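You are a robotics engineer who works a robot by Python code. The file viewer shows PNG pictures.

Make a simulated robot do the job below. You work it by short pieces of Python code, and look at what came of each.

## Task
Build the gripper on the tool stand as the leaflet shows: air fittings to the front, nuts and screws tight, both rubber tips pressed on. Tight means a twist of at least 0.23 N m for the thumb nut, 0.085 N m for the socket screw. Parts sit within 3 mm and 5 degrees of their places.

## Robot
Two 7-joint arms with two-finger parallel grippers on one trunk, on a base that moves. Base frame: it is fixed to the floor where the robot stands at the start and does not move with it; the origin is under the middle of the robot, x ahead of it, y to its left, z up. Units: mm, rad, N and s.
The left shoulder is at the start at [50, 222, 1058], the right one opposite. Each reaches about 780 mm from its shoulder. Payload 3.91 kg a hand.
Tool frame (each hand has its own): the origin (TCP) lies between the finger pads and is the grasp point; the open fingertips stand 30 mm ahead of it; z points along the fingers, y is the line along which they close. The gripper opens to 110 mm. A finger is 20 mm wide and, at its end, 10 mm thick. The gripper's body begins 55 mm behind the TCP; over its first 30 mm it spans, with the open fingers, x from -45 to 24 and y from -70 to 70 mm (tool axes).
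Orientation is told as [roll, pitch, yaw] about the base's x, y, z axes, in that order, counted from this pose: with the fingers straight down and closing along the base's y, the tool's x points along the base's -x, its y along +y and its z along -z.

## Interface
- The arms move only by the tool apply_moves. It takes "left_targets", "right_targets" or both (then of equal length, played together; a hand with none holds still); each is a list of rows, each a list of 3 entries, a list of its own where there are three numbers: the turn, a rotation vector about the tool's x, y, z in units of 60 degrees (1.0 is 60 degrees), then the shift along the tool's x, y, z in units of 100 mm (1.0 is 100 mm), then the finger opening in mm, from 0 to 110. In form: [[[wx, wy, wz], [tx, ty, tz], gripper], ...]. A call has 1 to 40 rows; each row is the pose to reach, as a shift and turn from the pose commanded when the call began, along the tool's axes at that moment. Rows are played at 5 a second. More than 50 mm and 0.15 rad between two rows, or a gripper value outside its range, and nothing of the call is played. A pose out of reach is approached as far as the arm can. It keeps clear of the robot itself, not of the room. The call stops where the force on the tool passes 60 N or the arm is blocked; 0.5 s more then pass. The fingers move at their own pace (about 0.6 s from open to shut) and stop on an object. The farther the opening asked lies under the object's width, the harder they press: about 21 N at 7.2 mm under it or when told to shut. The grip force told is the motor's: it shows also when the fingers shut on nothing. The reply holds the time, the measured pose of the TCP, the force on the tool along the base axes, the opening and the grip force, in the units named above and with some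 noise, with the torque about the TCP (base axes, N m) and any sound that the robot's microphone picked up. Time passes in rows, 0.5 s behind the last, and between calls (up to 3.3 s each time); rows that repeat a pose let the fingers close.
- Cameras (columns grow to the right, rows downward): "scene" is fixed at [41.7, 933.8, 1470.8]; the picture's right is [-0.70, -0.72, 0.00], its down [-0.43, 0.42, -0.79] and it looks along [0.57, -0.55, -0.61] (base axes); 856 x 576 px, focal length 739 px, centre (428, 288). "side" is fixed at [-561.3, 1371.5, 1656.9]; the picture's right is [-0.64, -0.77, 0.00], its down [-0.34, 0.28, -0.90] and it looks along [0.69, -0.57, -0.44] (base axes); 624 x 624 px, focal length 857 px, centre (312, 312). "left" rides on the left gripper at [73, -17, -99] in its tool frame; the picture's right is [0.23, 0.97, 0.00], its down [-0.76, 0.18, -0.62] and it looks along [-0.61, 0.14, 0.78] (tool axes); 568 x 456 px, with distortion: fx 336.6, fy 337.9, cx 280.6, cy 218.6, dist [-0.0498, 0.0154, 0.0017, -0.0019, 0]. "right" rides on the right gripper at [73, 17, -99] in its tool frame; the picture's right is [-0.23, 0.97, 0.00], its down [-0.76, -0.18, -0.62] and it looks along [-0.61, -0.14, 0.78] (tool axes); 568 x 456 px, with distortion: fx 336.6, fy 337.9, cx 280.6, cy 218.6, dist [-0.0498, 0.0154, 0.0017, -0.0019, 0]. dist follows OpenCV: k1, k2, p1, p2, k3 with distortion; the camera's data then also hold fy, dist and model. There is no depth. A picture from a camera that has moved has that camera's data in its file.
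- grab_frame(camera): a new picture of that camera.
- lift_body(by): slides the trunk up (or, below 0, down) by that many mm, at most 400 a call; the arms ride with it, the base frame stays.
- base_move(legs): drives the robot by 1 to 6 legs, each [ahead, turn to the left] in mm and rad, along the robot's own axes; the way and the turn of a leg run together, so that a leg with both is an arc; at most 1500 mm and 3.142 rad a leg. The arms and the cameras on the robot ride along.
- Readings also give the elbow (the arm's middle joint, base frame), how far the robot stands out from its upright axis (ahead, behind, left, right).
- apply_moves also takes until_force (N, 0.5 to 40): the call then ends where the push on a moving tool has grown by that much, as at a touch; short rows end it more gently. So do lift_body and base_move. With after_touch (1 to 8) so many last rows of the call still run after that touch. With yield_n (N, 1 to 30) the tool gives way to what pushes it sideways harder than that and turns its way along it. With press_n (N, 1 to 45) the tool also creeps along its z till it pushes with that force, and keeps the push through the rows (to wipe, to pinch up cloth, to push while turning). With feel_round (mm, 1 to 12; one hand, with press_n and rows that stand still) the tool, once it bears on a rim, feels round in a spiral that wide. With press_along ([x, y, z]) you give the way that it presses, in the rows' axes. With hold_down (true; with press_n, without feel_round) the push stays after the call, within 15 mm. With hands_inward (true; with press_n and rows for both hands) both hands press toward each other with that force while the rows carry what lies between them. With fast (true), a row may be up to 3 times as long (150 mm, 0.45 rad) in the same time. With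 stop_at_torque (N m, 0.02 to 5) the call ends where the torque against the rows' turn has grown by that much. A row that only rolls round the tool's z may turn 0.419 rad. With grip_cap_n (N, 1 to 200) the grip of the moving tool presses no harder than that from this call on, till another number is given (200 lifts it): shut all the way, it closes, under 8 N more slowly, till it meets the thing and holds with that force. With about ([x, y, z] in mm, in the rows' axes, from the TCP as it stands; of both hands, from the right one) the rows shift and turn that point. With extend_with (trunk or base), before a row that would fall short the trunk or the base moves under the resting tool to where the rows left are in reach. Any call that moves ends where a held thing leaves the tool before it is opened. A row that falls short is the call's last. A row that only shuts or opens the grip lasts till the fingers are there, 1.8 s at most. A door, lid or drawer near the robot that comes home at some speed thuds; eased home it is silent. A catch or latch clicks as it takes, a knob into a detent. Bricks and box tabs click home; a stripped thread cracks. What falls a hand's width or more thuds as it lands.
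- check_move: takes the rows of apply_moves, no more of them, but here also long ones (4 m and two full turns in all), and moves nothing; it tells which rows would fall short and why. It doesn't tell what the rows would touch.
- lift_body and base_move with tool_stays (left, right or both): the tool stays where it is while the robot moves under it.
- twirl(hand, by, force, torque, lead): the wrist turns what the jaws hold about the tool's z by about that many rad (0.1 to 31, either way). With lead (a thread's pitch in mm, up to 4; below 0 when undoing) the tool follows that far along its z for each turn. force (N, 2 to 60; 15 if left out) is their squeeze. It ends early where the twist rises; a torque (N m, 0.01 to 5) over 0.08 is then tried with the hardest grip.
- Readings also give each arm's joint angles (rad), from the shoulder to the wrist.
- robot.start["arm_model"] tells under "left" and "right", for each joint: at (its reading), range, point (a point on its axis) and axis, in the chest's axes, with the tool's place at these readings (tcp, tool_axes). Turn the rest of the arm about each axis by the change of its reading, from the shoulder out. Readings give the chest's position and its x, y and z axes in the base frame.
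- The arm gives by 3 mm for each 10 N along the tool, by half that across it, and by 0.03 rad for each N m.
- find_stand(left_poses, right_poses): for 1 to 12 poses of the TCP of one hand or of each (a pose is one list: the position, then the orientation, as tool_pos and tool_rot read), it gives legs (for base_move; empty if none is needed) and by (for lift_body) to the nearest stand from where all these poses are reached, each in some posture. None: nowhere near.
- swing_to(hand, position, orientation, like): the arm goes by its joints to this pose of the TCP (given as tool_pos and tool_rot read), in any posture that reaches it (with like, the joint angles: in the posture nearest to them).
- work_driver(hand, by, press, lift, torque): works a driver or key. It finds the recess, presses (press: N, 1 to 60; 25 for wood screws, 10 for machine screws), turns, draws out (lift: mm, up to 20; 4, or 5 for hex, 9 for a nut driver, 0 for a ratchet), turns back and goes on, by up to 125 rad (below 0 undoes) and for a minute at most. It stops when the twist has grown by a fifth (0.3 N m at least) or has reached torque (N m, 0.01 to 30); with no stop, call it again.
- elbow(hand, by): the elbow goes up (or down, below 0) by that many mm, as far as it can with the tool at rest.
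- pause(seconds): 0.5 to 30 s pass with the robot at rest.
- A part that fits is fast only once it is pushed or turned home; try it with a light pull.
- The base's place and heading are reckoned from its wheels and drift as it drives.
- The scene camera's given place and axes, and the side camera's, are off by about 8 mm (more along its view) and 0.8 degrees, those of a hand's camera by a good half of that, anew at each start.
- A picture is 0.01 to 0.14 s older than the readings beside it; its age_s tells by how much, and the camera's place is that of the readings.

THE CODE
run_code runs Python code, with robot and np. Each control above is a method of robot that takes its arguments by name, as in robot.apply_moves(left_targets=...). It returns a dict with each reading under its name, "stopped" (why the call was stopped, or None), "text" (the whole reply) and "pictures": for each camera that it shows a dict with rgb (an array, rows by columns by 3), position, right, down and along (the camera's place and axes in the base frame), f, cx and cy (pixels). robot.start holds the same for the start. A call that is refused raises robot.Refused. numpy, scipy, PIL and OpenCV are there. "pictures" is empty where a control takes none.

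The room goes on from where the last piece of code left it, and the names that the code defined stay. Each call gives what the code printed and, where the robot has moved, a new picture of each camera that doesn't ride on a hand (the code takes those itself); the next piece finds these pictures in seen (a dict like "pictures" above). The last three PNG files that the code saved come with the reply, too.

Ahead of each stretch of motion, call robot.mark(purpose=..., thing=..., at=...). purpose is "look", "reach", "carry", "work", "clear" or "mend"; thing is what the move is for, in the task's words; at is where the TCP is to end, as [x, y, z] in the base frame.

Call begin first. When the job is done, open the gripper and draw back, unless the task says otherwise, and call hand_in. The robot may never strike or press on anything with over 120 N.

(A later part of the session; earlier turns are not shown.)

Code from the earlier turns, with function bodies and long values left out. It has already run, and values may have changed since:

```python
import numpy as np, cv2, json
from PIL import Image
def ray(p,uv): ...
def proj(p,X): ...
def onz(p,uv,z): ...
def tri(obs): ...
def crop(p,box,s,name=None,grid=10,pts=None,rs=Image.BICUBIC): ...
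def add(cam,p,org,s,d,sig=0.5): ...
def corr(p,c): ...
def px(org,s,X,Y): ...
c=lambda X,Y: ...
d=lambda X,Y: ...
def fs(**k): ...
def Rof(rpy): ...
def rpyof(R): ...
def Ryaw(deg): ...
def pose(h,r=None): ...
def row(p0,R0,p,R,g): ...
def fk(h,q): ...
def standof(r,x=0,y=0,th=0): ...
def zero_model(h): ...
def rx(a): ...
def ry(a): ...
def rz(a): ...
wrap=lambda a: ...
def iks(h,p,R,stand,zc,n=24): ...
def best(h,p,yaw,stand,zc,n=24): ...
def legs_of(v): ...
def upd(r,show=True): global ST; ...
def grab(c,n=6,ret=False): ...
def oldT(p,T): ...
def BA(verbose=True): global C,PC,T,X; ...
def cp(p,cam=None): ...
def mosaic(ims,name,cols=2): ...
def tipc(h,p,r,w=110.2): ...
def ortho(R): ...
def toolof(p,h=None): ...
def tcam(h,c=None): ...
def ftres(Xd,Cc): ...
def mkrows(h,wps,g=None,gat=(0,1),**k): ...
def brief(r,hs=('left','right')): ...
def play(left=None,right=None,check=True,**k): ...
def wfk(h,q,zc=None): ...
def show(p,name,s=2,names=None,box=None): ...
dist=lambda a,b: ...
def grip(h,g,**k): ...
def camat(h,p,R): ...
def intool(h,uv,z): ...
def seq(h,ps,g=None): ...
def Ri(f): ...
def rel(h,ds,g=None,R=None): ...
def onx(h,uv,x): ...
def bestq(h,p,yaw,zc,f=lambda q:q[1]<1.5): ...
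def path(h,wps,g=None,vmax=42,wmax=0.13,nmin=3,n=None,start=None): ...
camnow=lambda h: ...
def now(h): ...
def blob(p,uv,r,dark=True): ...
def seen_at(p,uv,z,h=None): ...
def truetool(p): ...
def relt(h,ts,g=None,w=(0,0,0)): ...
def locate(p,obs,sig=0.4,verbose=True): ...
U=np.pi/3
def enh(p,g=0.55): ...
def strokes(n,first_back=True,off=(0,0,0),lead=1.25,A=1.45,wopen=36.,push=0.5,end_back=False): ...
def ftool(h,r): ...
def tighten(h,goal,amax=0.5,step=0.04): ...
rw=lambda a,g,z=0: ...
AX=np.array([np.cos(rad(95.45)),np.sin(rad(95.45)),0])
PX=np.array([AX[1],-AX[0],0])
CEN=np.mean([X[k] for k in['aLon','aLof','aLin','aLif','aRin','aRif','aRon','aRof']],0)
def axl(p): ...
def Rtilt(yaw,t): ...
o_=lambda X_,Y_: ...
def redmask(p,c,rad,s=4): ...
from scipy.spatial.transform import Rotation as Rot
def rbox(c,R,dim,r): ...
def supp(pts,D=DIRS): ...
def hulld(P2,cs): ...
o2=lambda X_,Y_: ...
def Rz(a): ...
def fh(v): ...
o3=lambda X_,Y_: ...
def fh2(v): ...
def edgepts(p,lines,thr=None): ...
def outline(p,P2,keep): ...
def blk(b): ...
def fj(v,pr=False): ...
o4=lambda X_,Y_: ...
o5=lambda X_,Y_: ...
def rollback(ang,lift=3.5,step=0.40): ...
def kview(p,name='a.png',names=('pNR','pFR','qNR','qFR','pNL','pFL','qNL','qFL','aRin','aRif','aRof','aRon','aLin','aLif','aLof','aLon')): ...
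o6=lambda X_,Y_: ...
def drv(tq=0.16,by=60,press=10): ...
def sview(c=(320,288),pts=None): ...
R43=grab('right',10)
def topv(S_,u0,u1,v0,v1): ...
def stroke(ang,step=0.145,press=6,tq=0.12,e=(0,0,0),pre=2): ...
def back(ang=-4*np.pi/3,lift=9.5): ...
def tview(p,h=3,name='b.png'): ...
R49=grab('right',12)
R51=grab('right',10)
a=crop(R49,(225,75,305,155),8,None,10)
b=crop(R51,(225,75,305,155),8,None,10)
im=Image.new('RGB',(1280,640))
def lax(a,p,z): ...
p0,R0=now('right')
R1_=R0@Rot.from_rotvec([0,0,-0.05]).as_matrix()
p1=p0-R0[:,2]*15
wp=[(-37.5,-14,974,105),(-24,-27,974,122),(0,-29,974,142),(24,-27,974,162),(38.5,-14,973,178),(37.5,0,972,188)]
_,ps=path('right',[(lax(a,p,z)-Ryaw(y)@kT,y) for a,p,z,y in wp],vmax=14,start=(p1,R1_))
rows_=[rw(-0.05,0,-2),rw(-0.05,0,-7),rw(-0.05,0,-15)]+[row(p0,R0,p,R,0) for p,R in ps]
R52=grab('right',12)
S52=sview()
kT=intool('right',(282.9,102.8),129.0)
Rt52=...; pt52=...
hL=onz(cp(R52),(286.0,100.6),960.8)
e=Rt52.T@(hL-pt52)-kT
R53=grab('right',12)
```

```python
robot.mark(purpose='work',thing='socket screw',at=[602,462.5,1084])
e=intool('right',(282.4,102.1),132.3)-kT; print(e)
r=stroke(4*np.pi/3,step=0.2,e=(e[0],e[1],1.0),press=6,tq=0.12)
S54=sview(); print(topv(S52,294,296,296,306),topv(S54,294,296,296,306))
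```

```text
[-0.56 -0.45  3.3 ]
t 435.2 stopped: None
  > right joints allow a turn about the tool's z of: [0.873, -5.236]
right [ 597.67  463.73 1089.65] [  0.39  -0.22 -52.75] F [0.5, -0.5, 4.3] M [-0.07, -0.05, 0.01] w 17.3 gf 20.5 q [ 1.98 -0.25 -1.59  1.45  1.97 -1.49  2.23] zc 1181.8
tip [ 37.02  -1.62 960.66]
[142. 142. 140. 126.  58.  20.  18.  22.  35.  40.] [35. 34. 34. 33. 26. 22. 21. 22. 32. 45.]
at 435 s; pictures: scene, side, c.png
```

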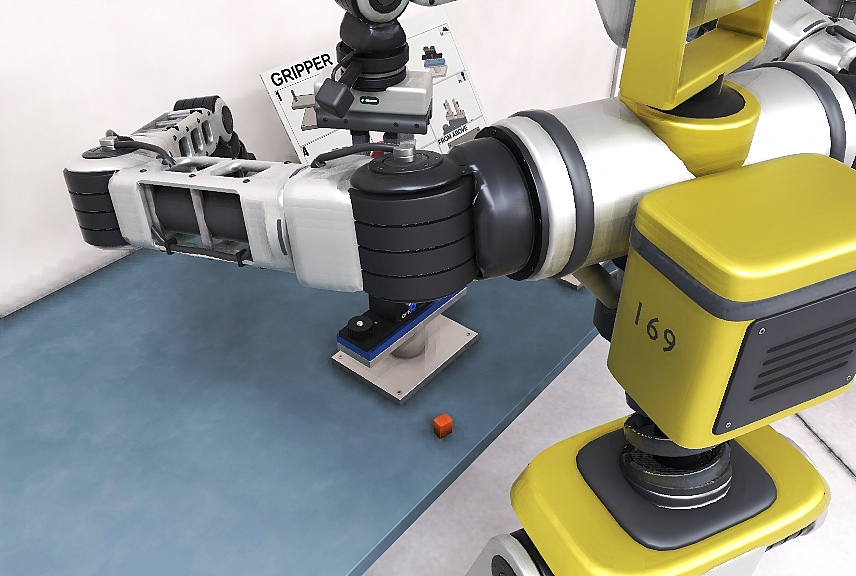

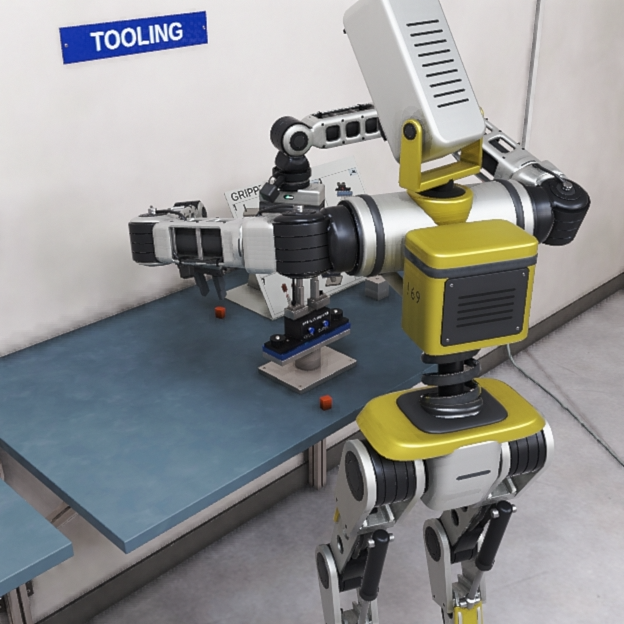

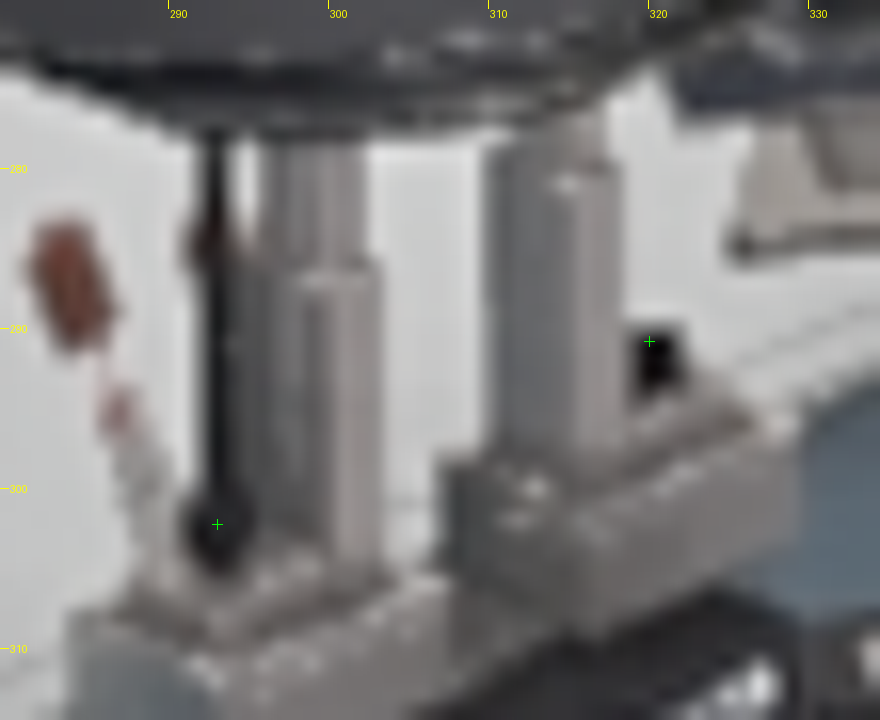

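```python
R54=grab('right',16); tview(R54,0)
crop(R54,(240,60,330,130),10,'a.png',10)
```

```text
at 435 s; pictures: b.png, a.png
```

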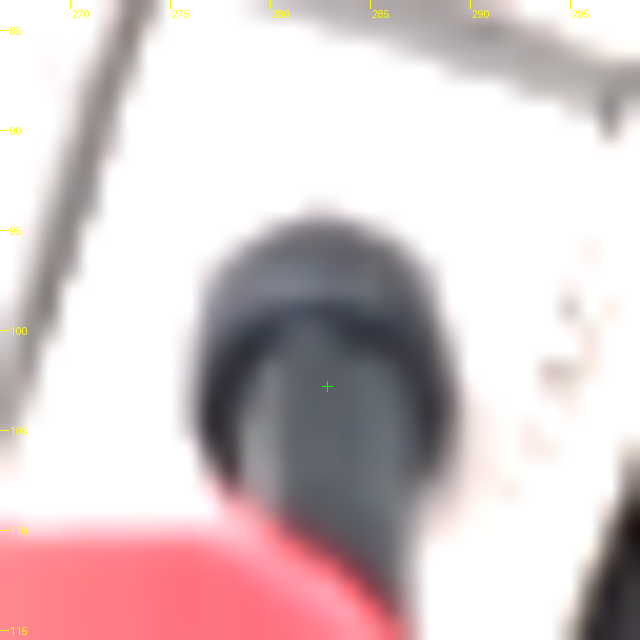

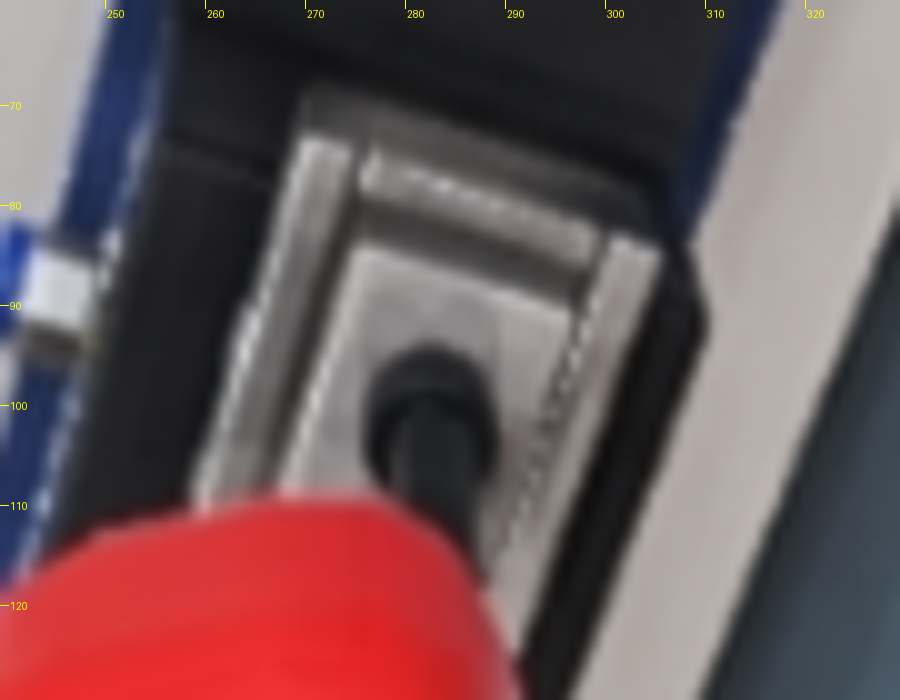

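```python
for n_,S_ in(('52',S52),('54',S54)):
    print(n_); print(S_['rgb'][297:308,289:297].astype(float).mean(2).round(0).astype(int))
crop(R54,(180,0,400,180),5,'a.png',20)
```

```text
52
[[143 170  78  22 105 187  98  58]
 [131 144 105  96 148 187  93  55]
 [111 135 168 165 171 168  84  60]
 [ 99 128 105  82  80  74  42  56]
 [119 133  62  13  22  17  23  50]
 [121 120  52   9  19  15  20  48]
 [117 114  57  15  14  14  30  57]
 [121 112  91  36   8  18  52  67]
 [123 129 119  59  25  27  53  76]
 [104 123 115  85  63  62  80 112]
 [ 68  82  89  79  78  81  96  90]]
54
[[139 183 195  91  11  24  43  44]
 [125 151 192  93  11  24  43  43]
 [109 136 182  91  14  23  42  44]
 [ 99 132 132  65  16  19  33  46]
 [118 130  76  37  20  19  25  44]
 [120 120  52  16  19  21  21  45]
 [118 116  51  10  16  16  28  56]
 [119 113  66  21  11  19  45  63]
 [114 127  97  48  21  30  61  90]
 [100 122  99  72  55  56  75 116]
 [ 70  83  88  79  76  80  91  90]]
at 435 s; pictures: a.png
```

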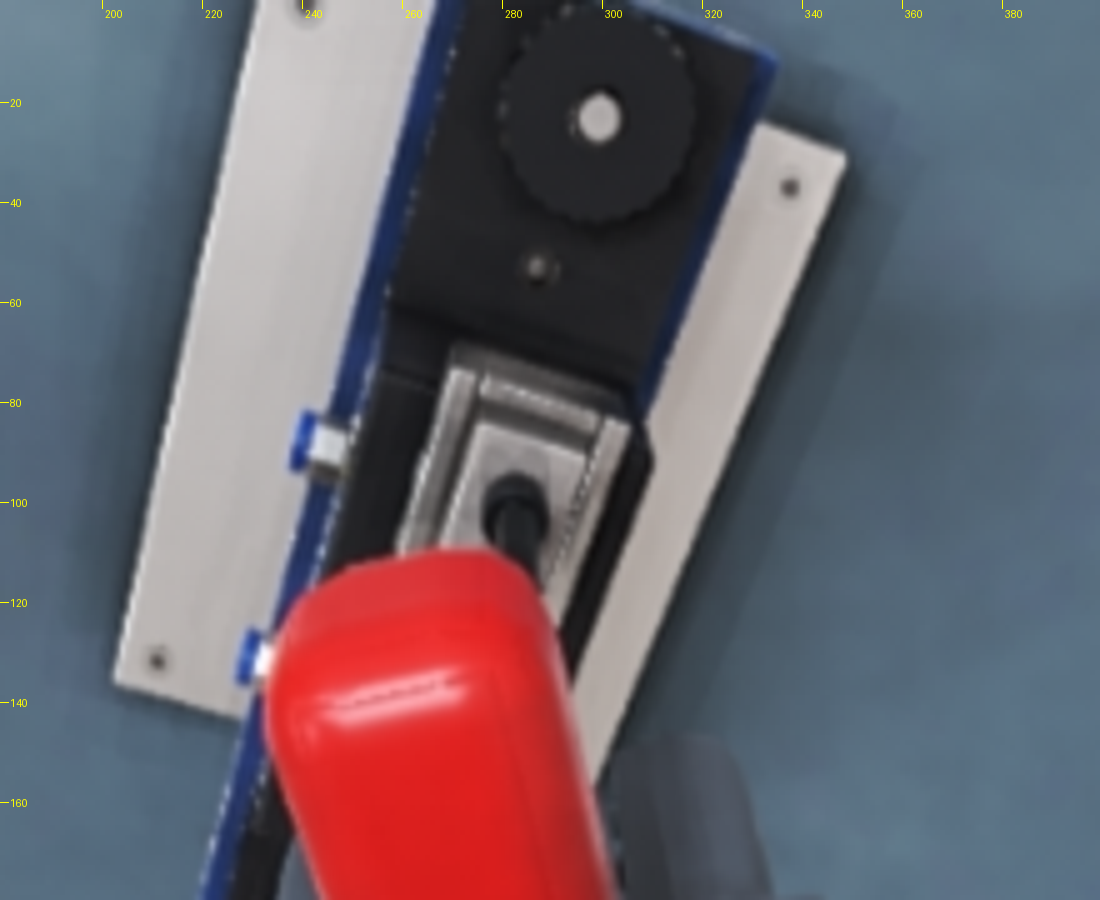

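```python
pt54,Rt54=locate(R54,[('stL',o6(599,117)),('qFL',o6(790,187)),('pFL',o6(848,154)),('aLon',o6(450,367)),('aLof',o6(630,423)),('qNR',o6(157,660)),('pNR',o6(113,682))])
print(pt54,np.degrees(rpyof(Rt54)),axl(pt54+Rt54@kT))
for z in(959.5,960.5,961.5,962.5): print(axl(onz(cp(R54),(282.7,104.0),z)))
pt43,Rt43=locate(R43,[('aRin',o6(404,296)),('aRif',o6(603,283)),('aRof',o6(609,565)),('pNR',o6(245,486)),('qNR',o6(280,446)),('pFR',o6(787,457)),('qFR',o6(745,420))])
print(pt43,axl(pt43+Rt43@kT))
```

```text
resid [-0.1 -0.5  0.2 -0.  -0.1  0.2  0.4  0.  -0.2  0.6 -0.1 -0.1  0.2 -0.2] corr [1.7  0.69 0.38] [0.54 0.87 1.47]
[ 599.59  463.73 1089.7 ] [  0.42  -0.14 -52.81] [ 37.02   0.25 960.71]
[ 35.79   0.54 959.5 ]
[ 36.12   0.41 960.5 ]
[ 36.44   0.28 961.5 ]
[ 36.77   0.15 962.5 ]
resid [ 0.5 -0.2 -0.6  0.   0.1 -0.   0.1  0.3 -0.2 -0.1 -0.3  0.3  0.4 -0.1] corr [ 1.23 -0.2   0.11] [-1.29  0.97  0.34]
[ 608.44  388.26 1084.53] [-39.29   0.31 955.53]
at 435 s; pictures: none, as the robot has not moved
```

```python
hL=lax(36.1,0.4,960.5)
r=back(ang=-4*np.pi/3,lift=5); R55=grab('right',16); tview(R55); crop(R55,(180,0,400,180),5,'a.png',20)
```

```text
t 438.5 stopped: None
  > right joints allow a turn about the tool's z of: [5.236, -1.047]
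right [ 603.56  460.58 1092.42] [  -0.19    0.02 -172.89] F [0.0, -0.4, -0.7] M [0.01, 0.02, 0.01] w 17.3 gf 20.8 q [ 1.75 -0.26 -1.41  1.44  1.73 -1.71 -1.92] zc 1185.7
tip [ 36.49  -0.63 963.42]
at 438 s; pictures: scene, side, b.png, a.png
```

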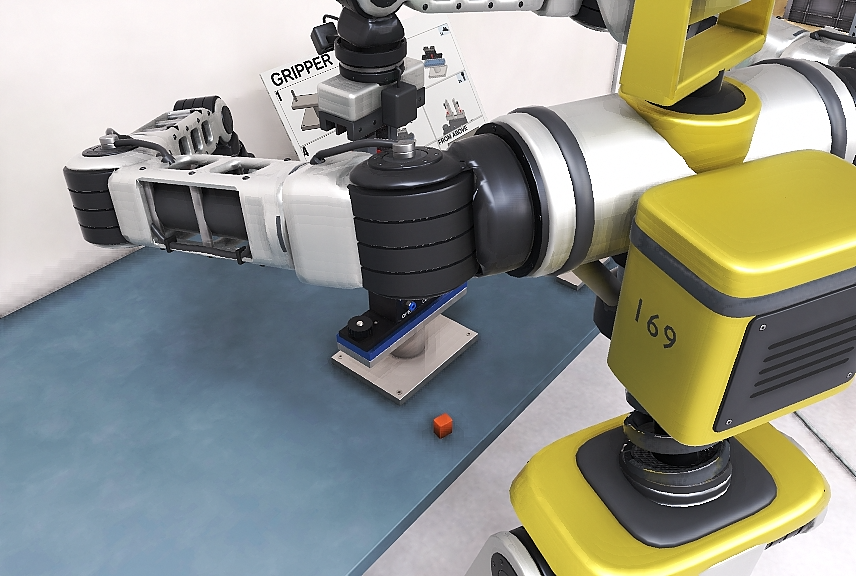

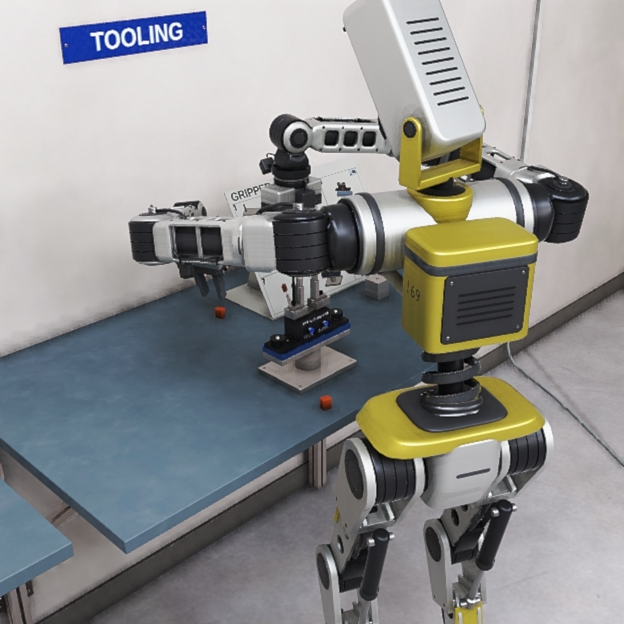

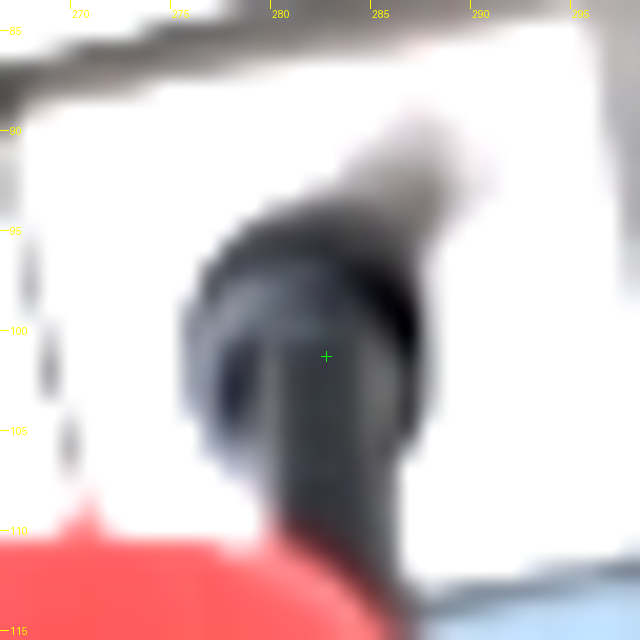

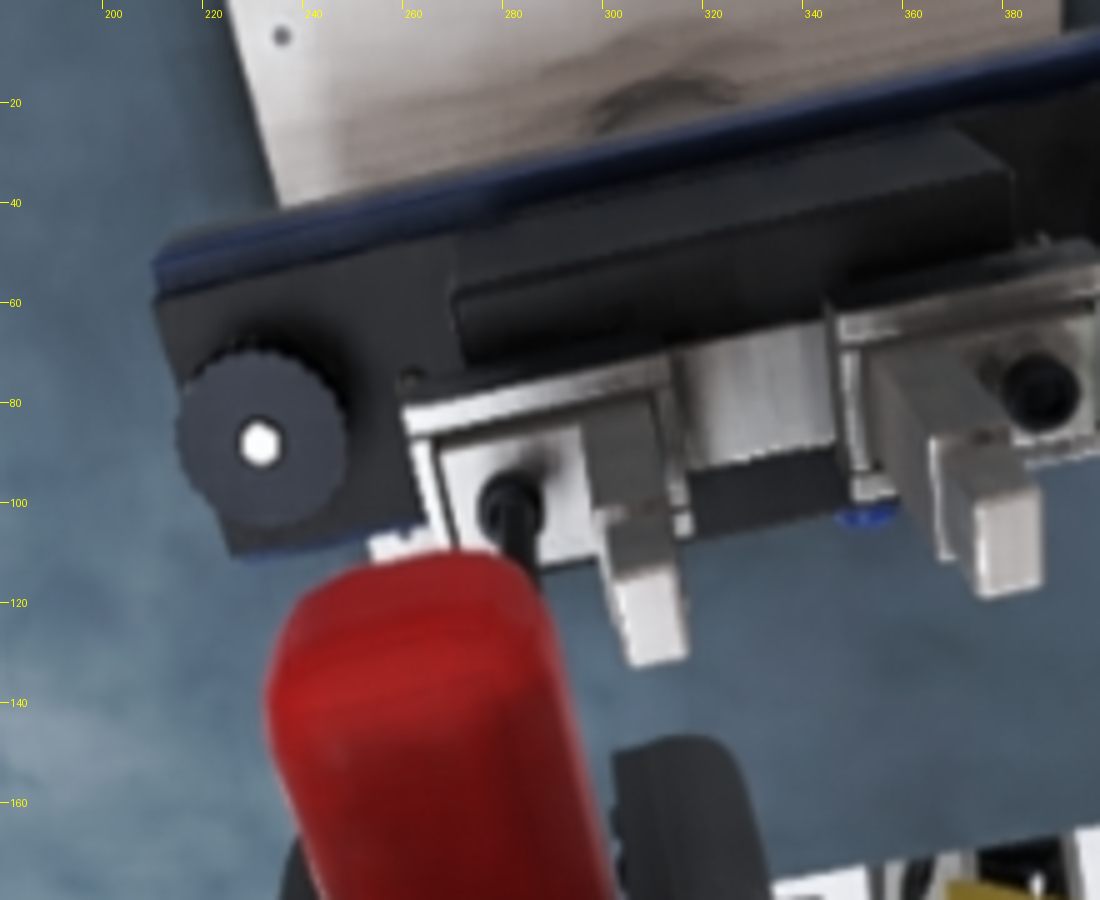

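```python
kT=intool('right',(282.7,103.2),129.0)
e=intool('right',(281.9,102.1),132.1)-kT; print(kT,e)
r=stroke(4*np.pi/3,step=0.2,e=(e[0],e[1],1.0),press=4,tq=0.12,pre=3)
R56=grab('right',16); tview(R56,0)
S56=sview(); print(S56['rgb'][297:308,289:297].astype(float).mean(2).round(0).astype(int)[:,2:4].T)
```

```text
[ -2.82  -0.63 129.  ] [-0.18 -0.57  3.1 ]
t 443.9 stopped: None
  > right joints allow a turn about the tool's z of: [0.873, -5.236]
right [ 599.2   463.45 1087.12] [  0.25  -0.06 -53.  ] F [1.6, -0.6, 3.8] M [-0.11, -0.19, 0.0] w 17.3 gf 21.4 q [ 1.88 -0.25 -1.53  1.46  1.87 -1.57  2.27] zc 1185.7
tip [ 36.41  -0.64 958.12]
[[195 190 184 164  89  52  51  62  85 100 102]
 [ 90  92  92  82  36  19  15  18  38  69  77]]
at 444 s; pictures: scene, side, b.png, c.png
```

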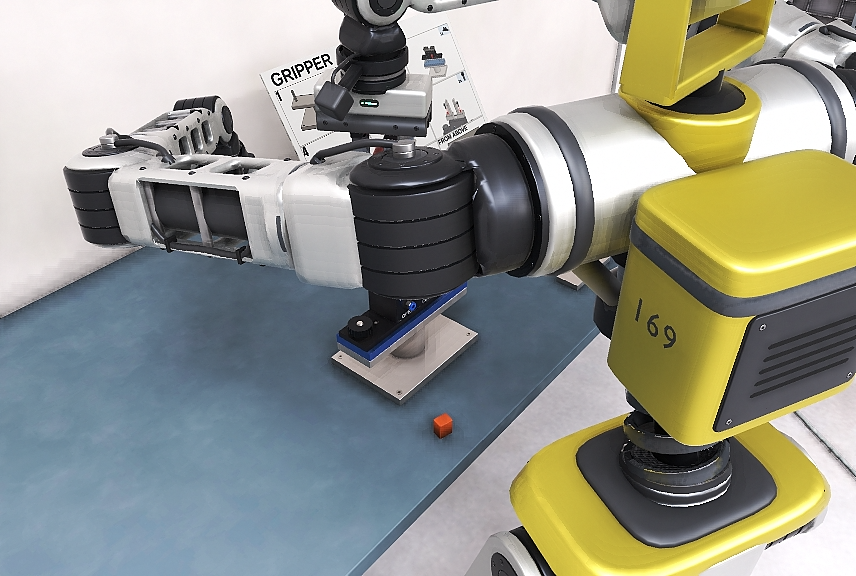

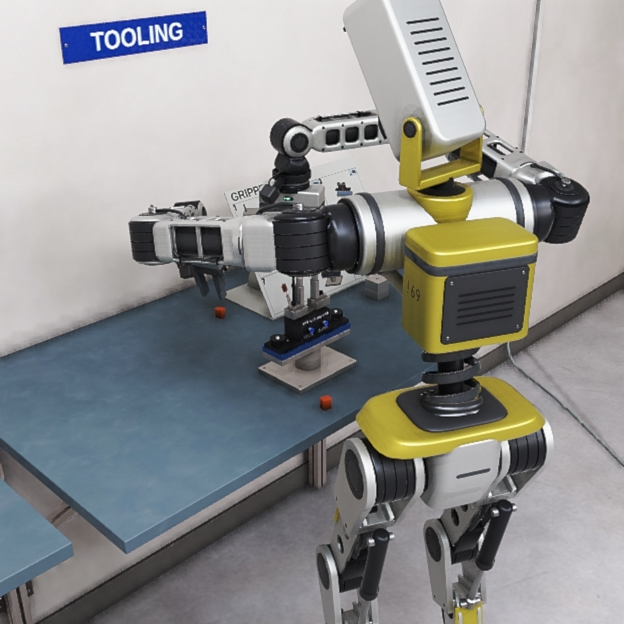

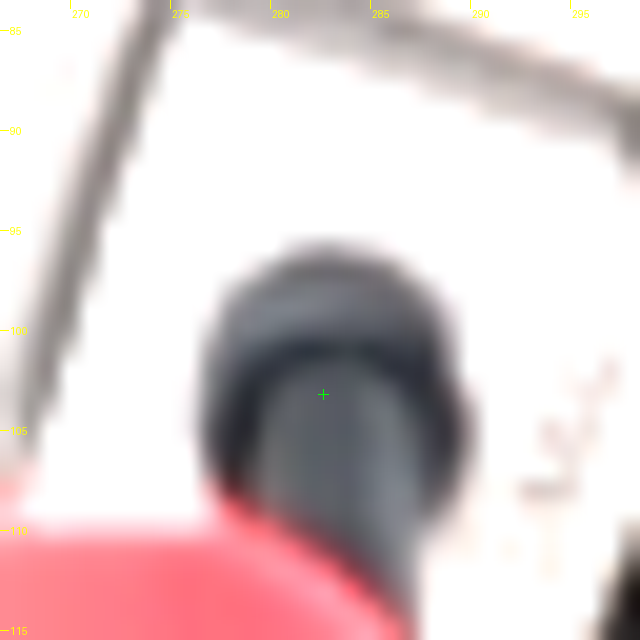

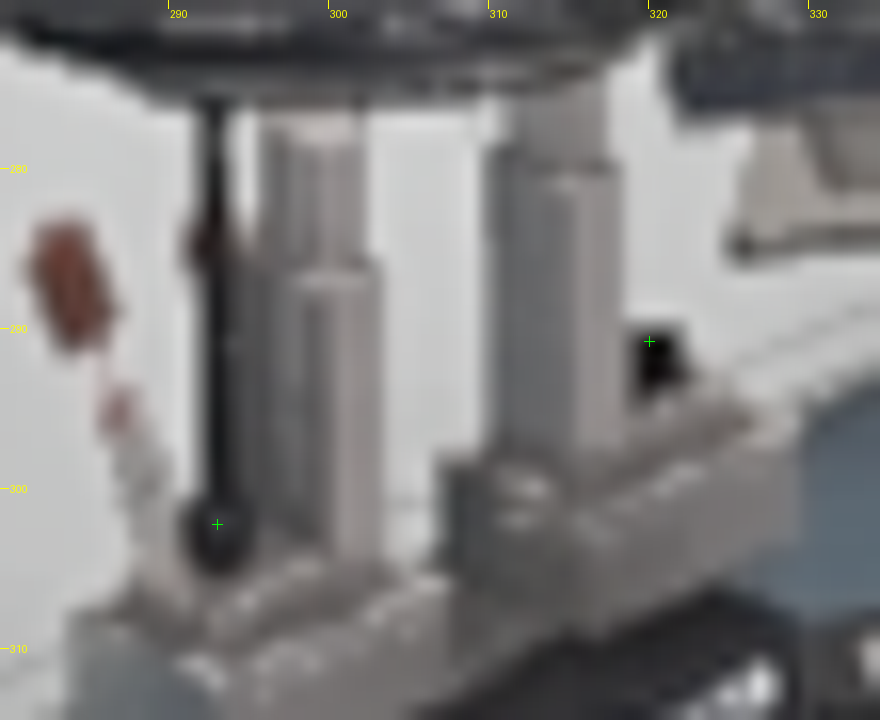

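```python
def stroke(ang,step=0.2,press=6,tq=0.12,e=(0,0,0),pre=2,drift=(0,0,0)):
    n=int(np.ceil(abs(ang)/step))+1
    v=np.r_[0.5,np.ones(n-2),0.5]; a=np.cumsum(v)/v.sum()*ang
    e=np.array(e,float); d_=np.array(drift,float)
    rows_=[[[0,0,0],list(map(float,e/100)),0.]]*pre+[[[0,0,float(x/U)],list(map(float,(e+d_*x/ang)/100)),0.] for x in a]
    r=play(right=rows_,press_n=press,stop_at_torque=tq,about=[float(x) for x in kT])
    p_,R_=now('right'); print('tip',axl(p_+R_@kT)); return r
r=back(lift=7.5); R57=grab('right',16); tview(R57)
```

```text
t 447.2 stopped: None
  > right joints allow a turn about the tool's z of: [5.236, -1.047]
right [ 603.26  461.78 1093.2 ] [  -0.11    0.17 -172.53] F [-0.3, 0.3, -0.3] M [-0.02, 0.04, 0.0] w 17.3 gf 20.8 q [ 1.76 -0.26 -1.41  1.44  1.74 -1.71 -1.92] zc 1184.1
tip [ 37.73  -0.72 964.19]
at 447 s; pictures: scene, side, b.png
```

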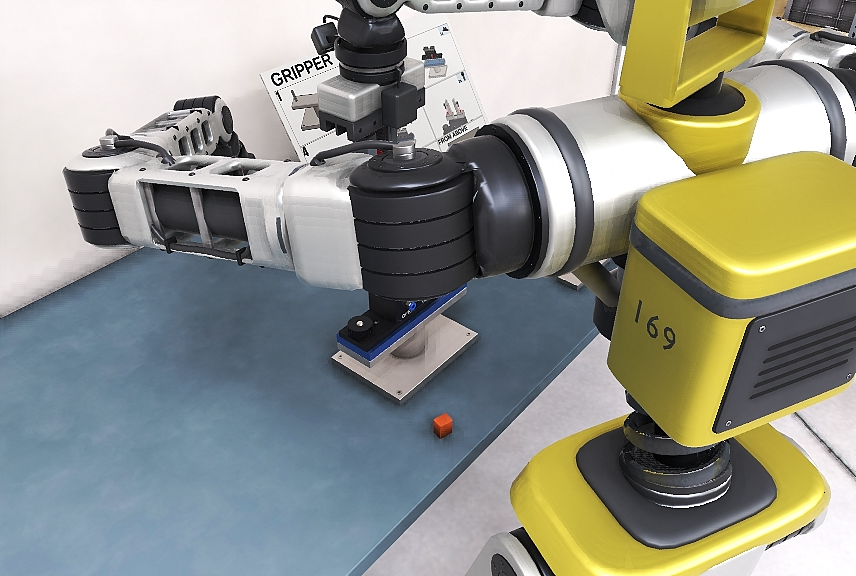

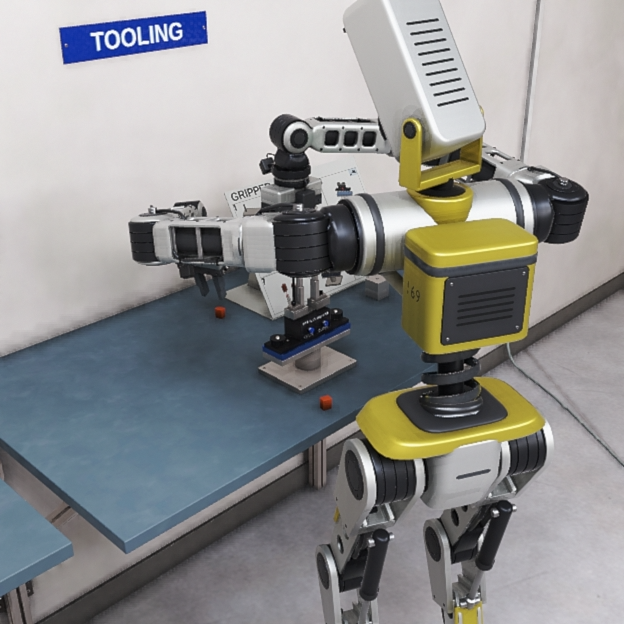

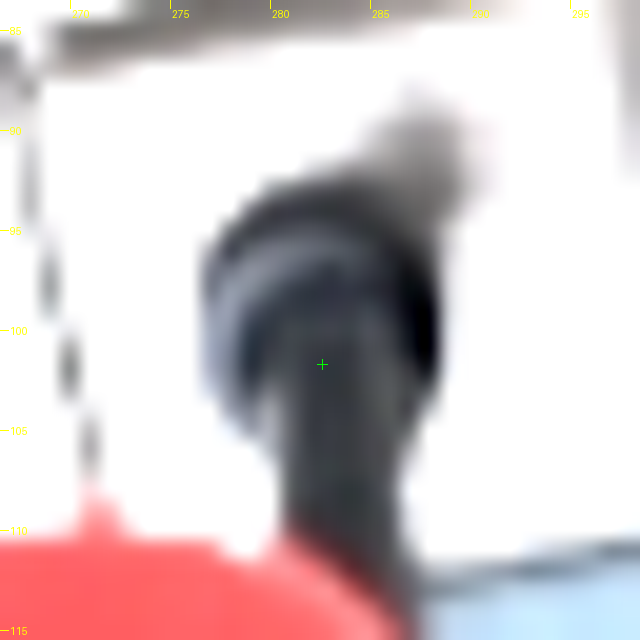

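```python
def cyc(tipuv,headuv,h):
    global kT
    kT=intool('right',tipuv,129.0); e=intool('right',headuv,129+h)-kT; print(e)
    r=stroke(4*np.pi/3,step=0.22,e=(e[0],e[1],1.5),press=5,tq=0.12,pre=2,drift=(0.6,0.4,0))
    if r['stopped']: return r
    if float(r['right_wrist_torque'][2])>0.07: return r
    r=back(lift=7.5); p=grab('right',16); tview(p); S_=sview(); print(S_['rgb'][297:308,291:295].astype(float).mean(2).round(0).astype(int).T); return r
r=cyc((283.2,102.6),(282.5,100.7),4.3)
```

```text
[-0.05 -0.45  4.3 ]
t 452.2 stopped: None
  > right joints allow a turn about the tool's z of: [0.873, -5.236]
right [ 598.22  463.29 1086.16] [  0.23   0.15 -53.07] F [0.4, 0.0, 3.6] M [-0.02, -0.08, 0.01] w 17.3 gf 21.1 q [ 1.88 -0.25 -1.53  1.46  1.87 -1.56  2.27] zc 1184.1
tip [ 37.24  -1.72 957.16]
t 455.4 stopped: None
  > right joints allow a turn about the tool's z of: [5.236, -1.047]
right [ 603.    462.1  1092.08] [  -0.48    0.2  -172.79] F [0.0, 0.9, 0.4] M [-0.02, 0.01, -0.02] w 17.3 gf 20.9 q [ 1.77 -0.26 -1.42  1.44  1.75 -1.69 -1.92] zc 1181.7
tip [ 38.49  -0.55 963.08]
[[183 189 184 164  93  53  49  55  78  75  84]
 [ 82  90  89  78  35   7  13  14  37  70  77]
 [ 19  18  20  13   6  12  21  15  22  55  71]
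 [ 49  47  49  27  14  15  18  12  24  63  92]]
at 455 s; pictures: scene, side, b.png, c.png
```

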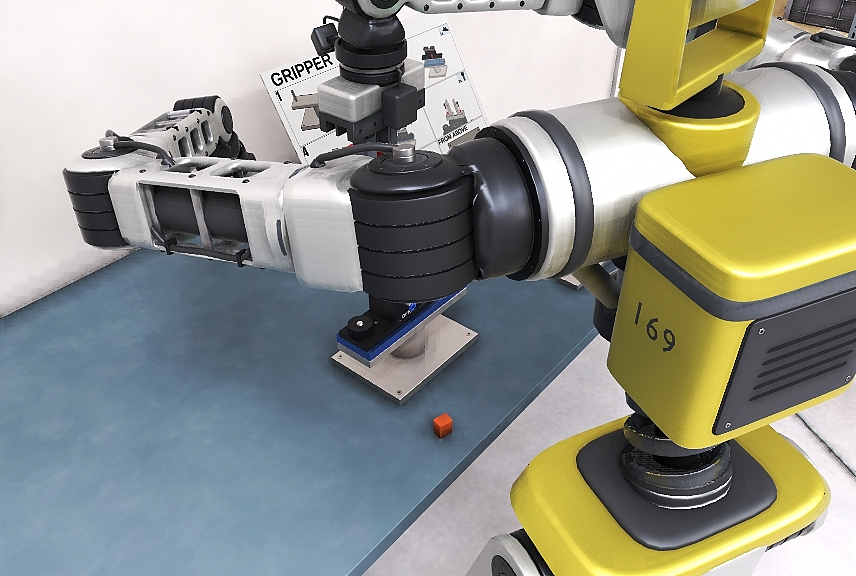

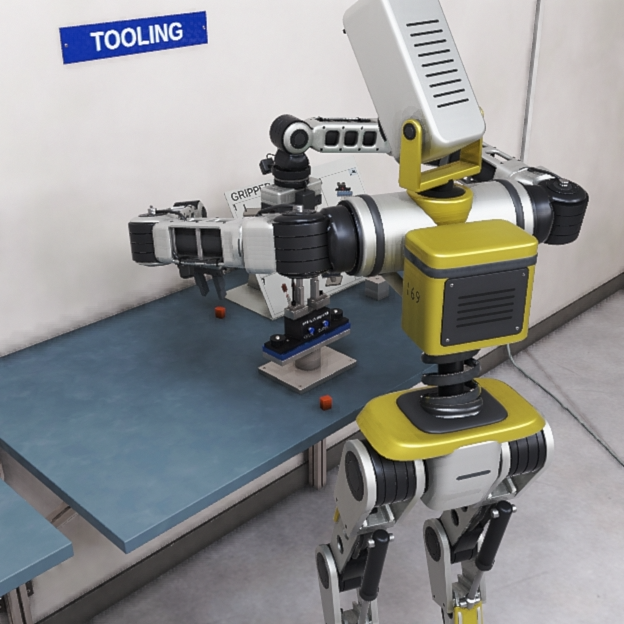

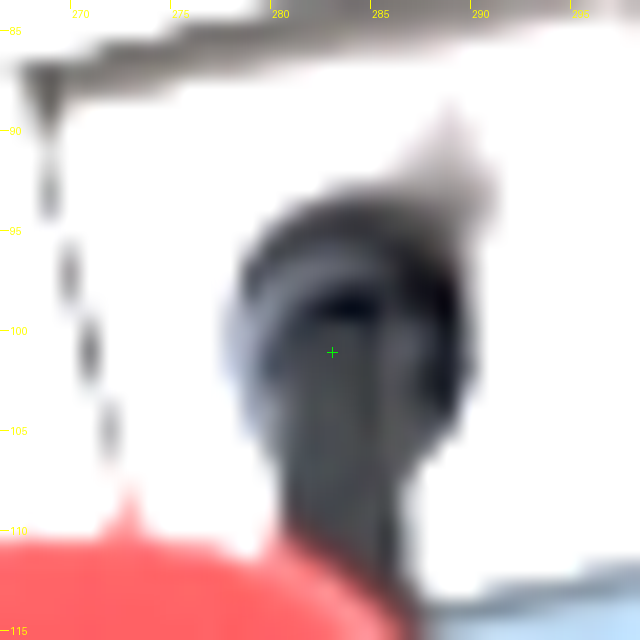

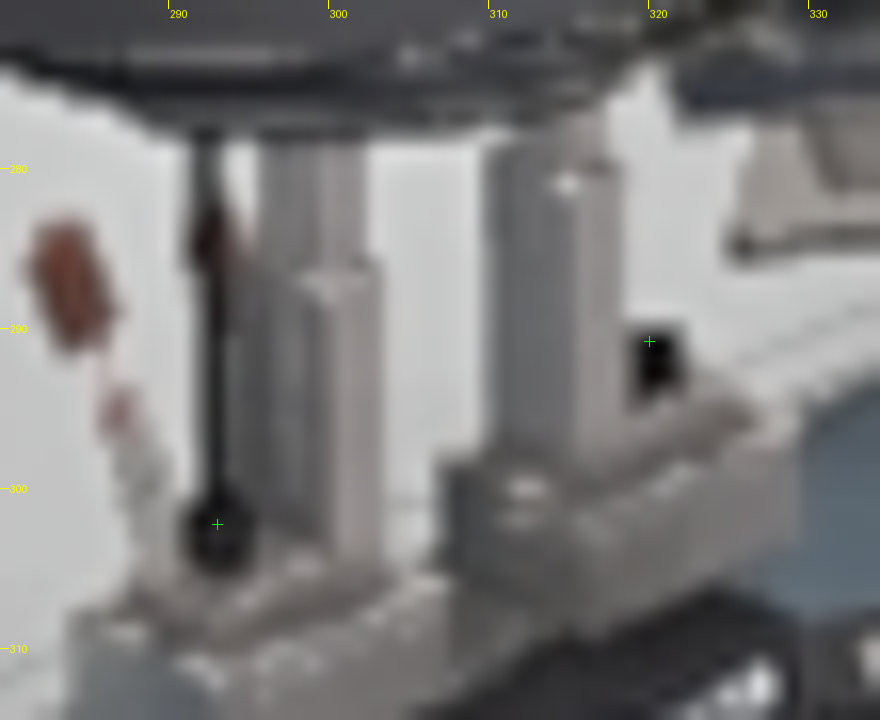

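```python
r=cyc((283.2,102.5),(283.9,101.2),3.7)
```

```text
[-0.48  0.44  3.7 ]
t 460.4 stopped: None
  > right joints allow a turn about the tool's z of: [0.873, -5.236]
right [ 598.84  463.32 1085.84] [  0.54   0.16 -52.99] F [0.9, 1.0, 6.3] M [0.07, 0.02, 0.01] w 17.3 gf 21.1 q [ 1.91 -0.24 -1.55  1.46  1.9  -1.53  2.26] zc 1181.8
tip [ 37.67  -0.54 956.84]
t 463.6 stopped: None
  > right joints allow a turn about the tool's z of: [5.236, -1.047]
right [ 603.88  461.94 1091.12] [  -0.41    0.11 -172.65] F [0.3, 0.7, -0.6] M [-0.02, -0.01, -0.04] w 17.3 gf 20.2 q [ 1.75 -0.26 -1.39  1.43  1.72 -1.72 -1.92] zc 1181.3
tip [ 38.08   0.18 962.12]
[[193 191 185 164  97  54  50  57  92  94  87]
 [ 88  91  89  78  36   8  15  17  42  68  74]
 [ 18  17  14  14  11   6  21  15  26  63  75]
 [ 47  44  29  25   9   5  19  15  24  60  90]]
at 464 s; pictures: scene, side, b.png, c.png
```

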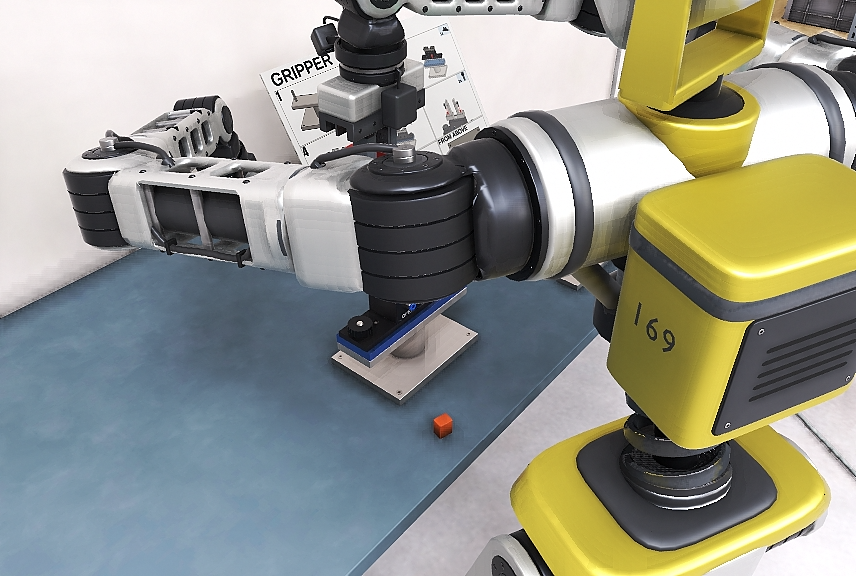

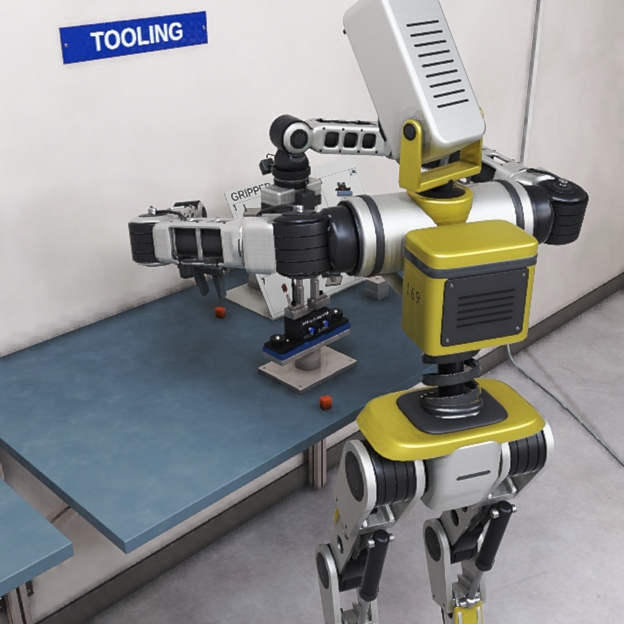

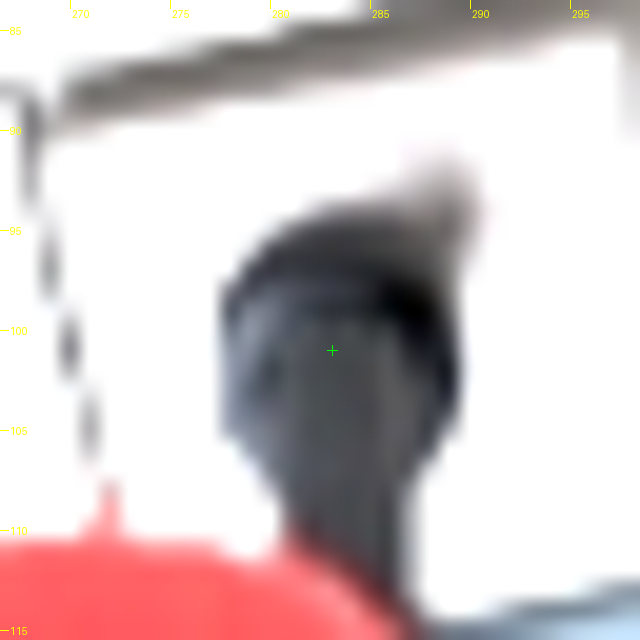

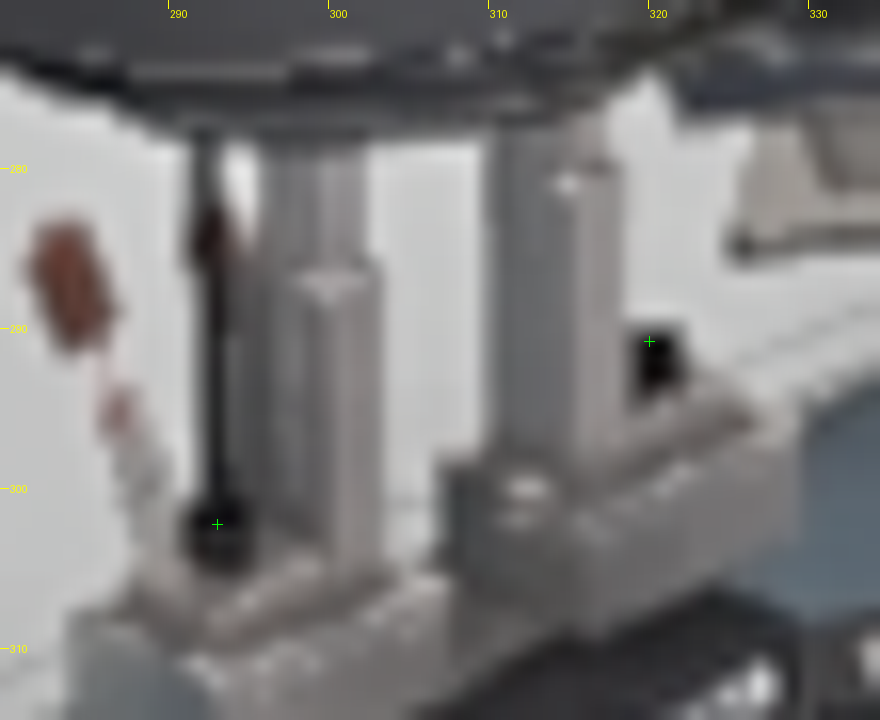

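```python
r=cyc((283.3,102.4),(283.4,102.3),3.0)
```

```text
[-0.96 -0.11  3.  ]
t 468.7 stopped: None
  > right joints allow a turn about the tool's z of: [1.047, -5.236]
right [ 598.42  463.54 1085.57] [  0.56   0.4  -52.91] F [-0.3, 0.0, 6.4] M [0.07, 0.05, -0.01] w 17.3 gf 21.0 q [ 1.84 -0.24 -1.5   1.46  1.83 -1.59  2.27] zc 1181.3
tip [ 38.49  -1.15 956.56]
t 471.9 stopped: None
  > right joints allow a turn about the tool's z of: [5.236, -1.047]
right [ 603.9   462.01 1089.84] [  -0.38    0.22 -172.86] F [0.1, -0.2, -0.3] M [-0.02, 0.0, 0.01] w 17.3 gf 21.1 q [ 1.75 -0.26 -1.4   1.44  1.72 -1.72 -1.92] zc 1181.4
tip [ 38.02   0.51 960.84]
[[192 186 178 159 116  62  50  57  76  98  94]
 [ 90  97  95  87  69  25  18  14  30  61  73]
 [ 11  18  18  21  25  16  38  22  23  55  70]
 [ 22  21  21  21  23  13  31  18  24  63  92]]
at 472 s; pictures: scene, side, b.png, c.png
```

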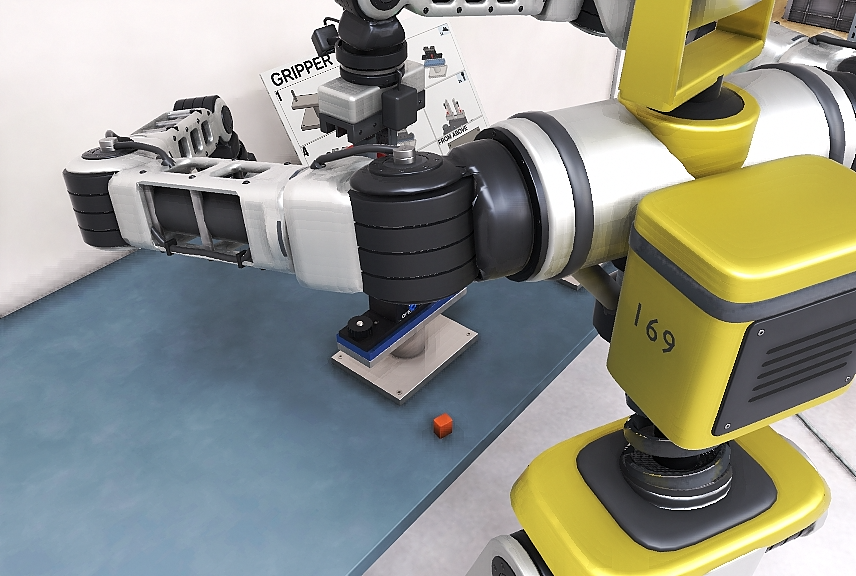

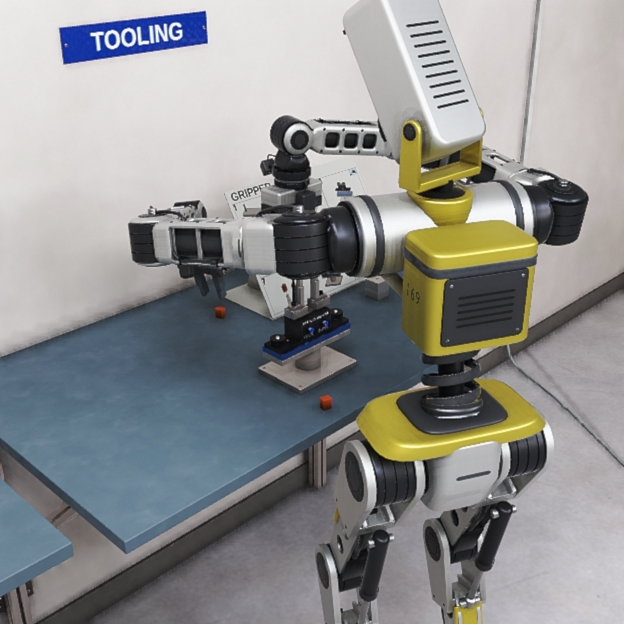

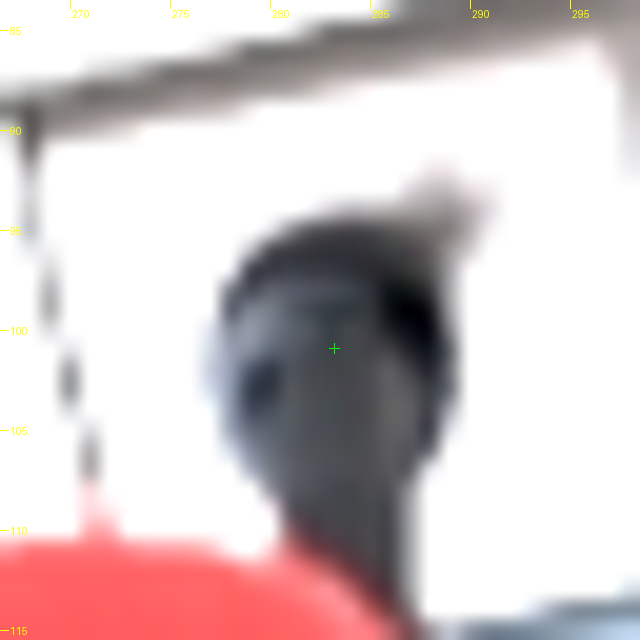

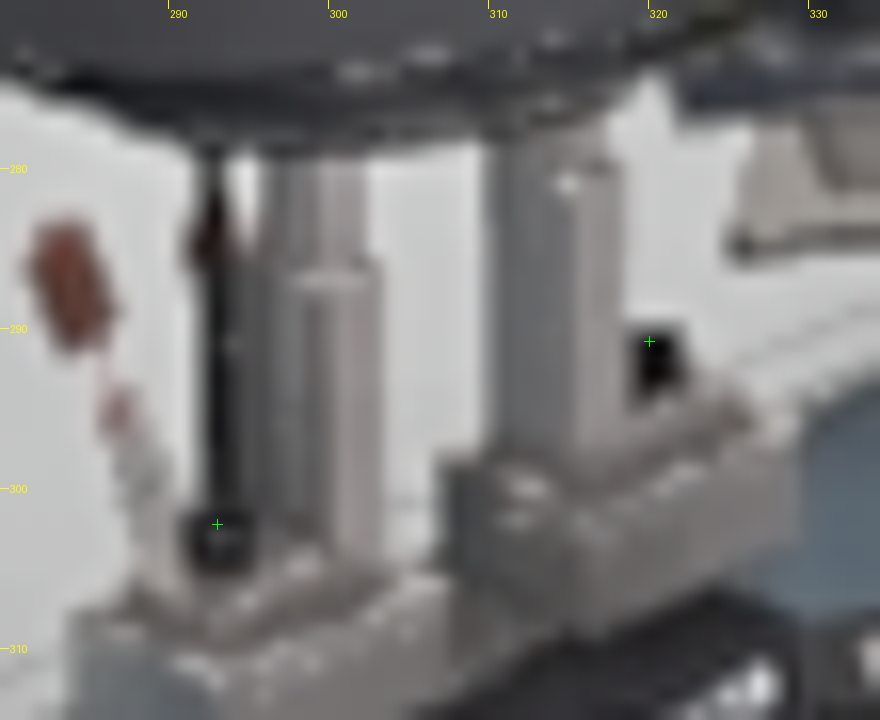

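```python
kT=intool('right',(283.3,102.3),129.0); e=intool('right',(283.1,102.5),131.3)-kT; print(e)
r=stroke(4*np.pi/3,step=0.17,e=(e[0],e[1],1.0),press=6,tq=0.12,pre=2,drift=(0.4,0.2,0))
```

```text
[-0.88 -0.32  2.3 ]
t 477.9 stopped: None
  > right joints allow a turn about the tool's z of: [0.873, -5.236]
right [ 597.82  463.32 1084.75] [  0.48   0.29 -52.88] F [-1.5, 1.1, 7.1] M [0.07, 0.0, 0.02] w 17.3 gf 20.7 q [ 1.85 -0.24 -1.5   1.46  1.84 -1.59  2.27] zc 1181.4
tip [ 38.08  -1.79 955.75]
at 478 s; pictures: scene, side
```

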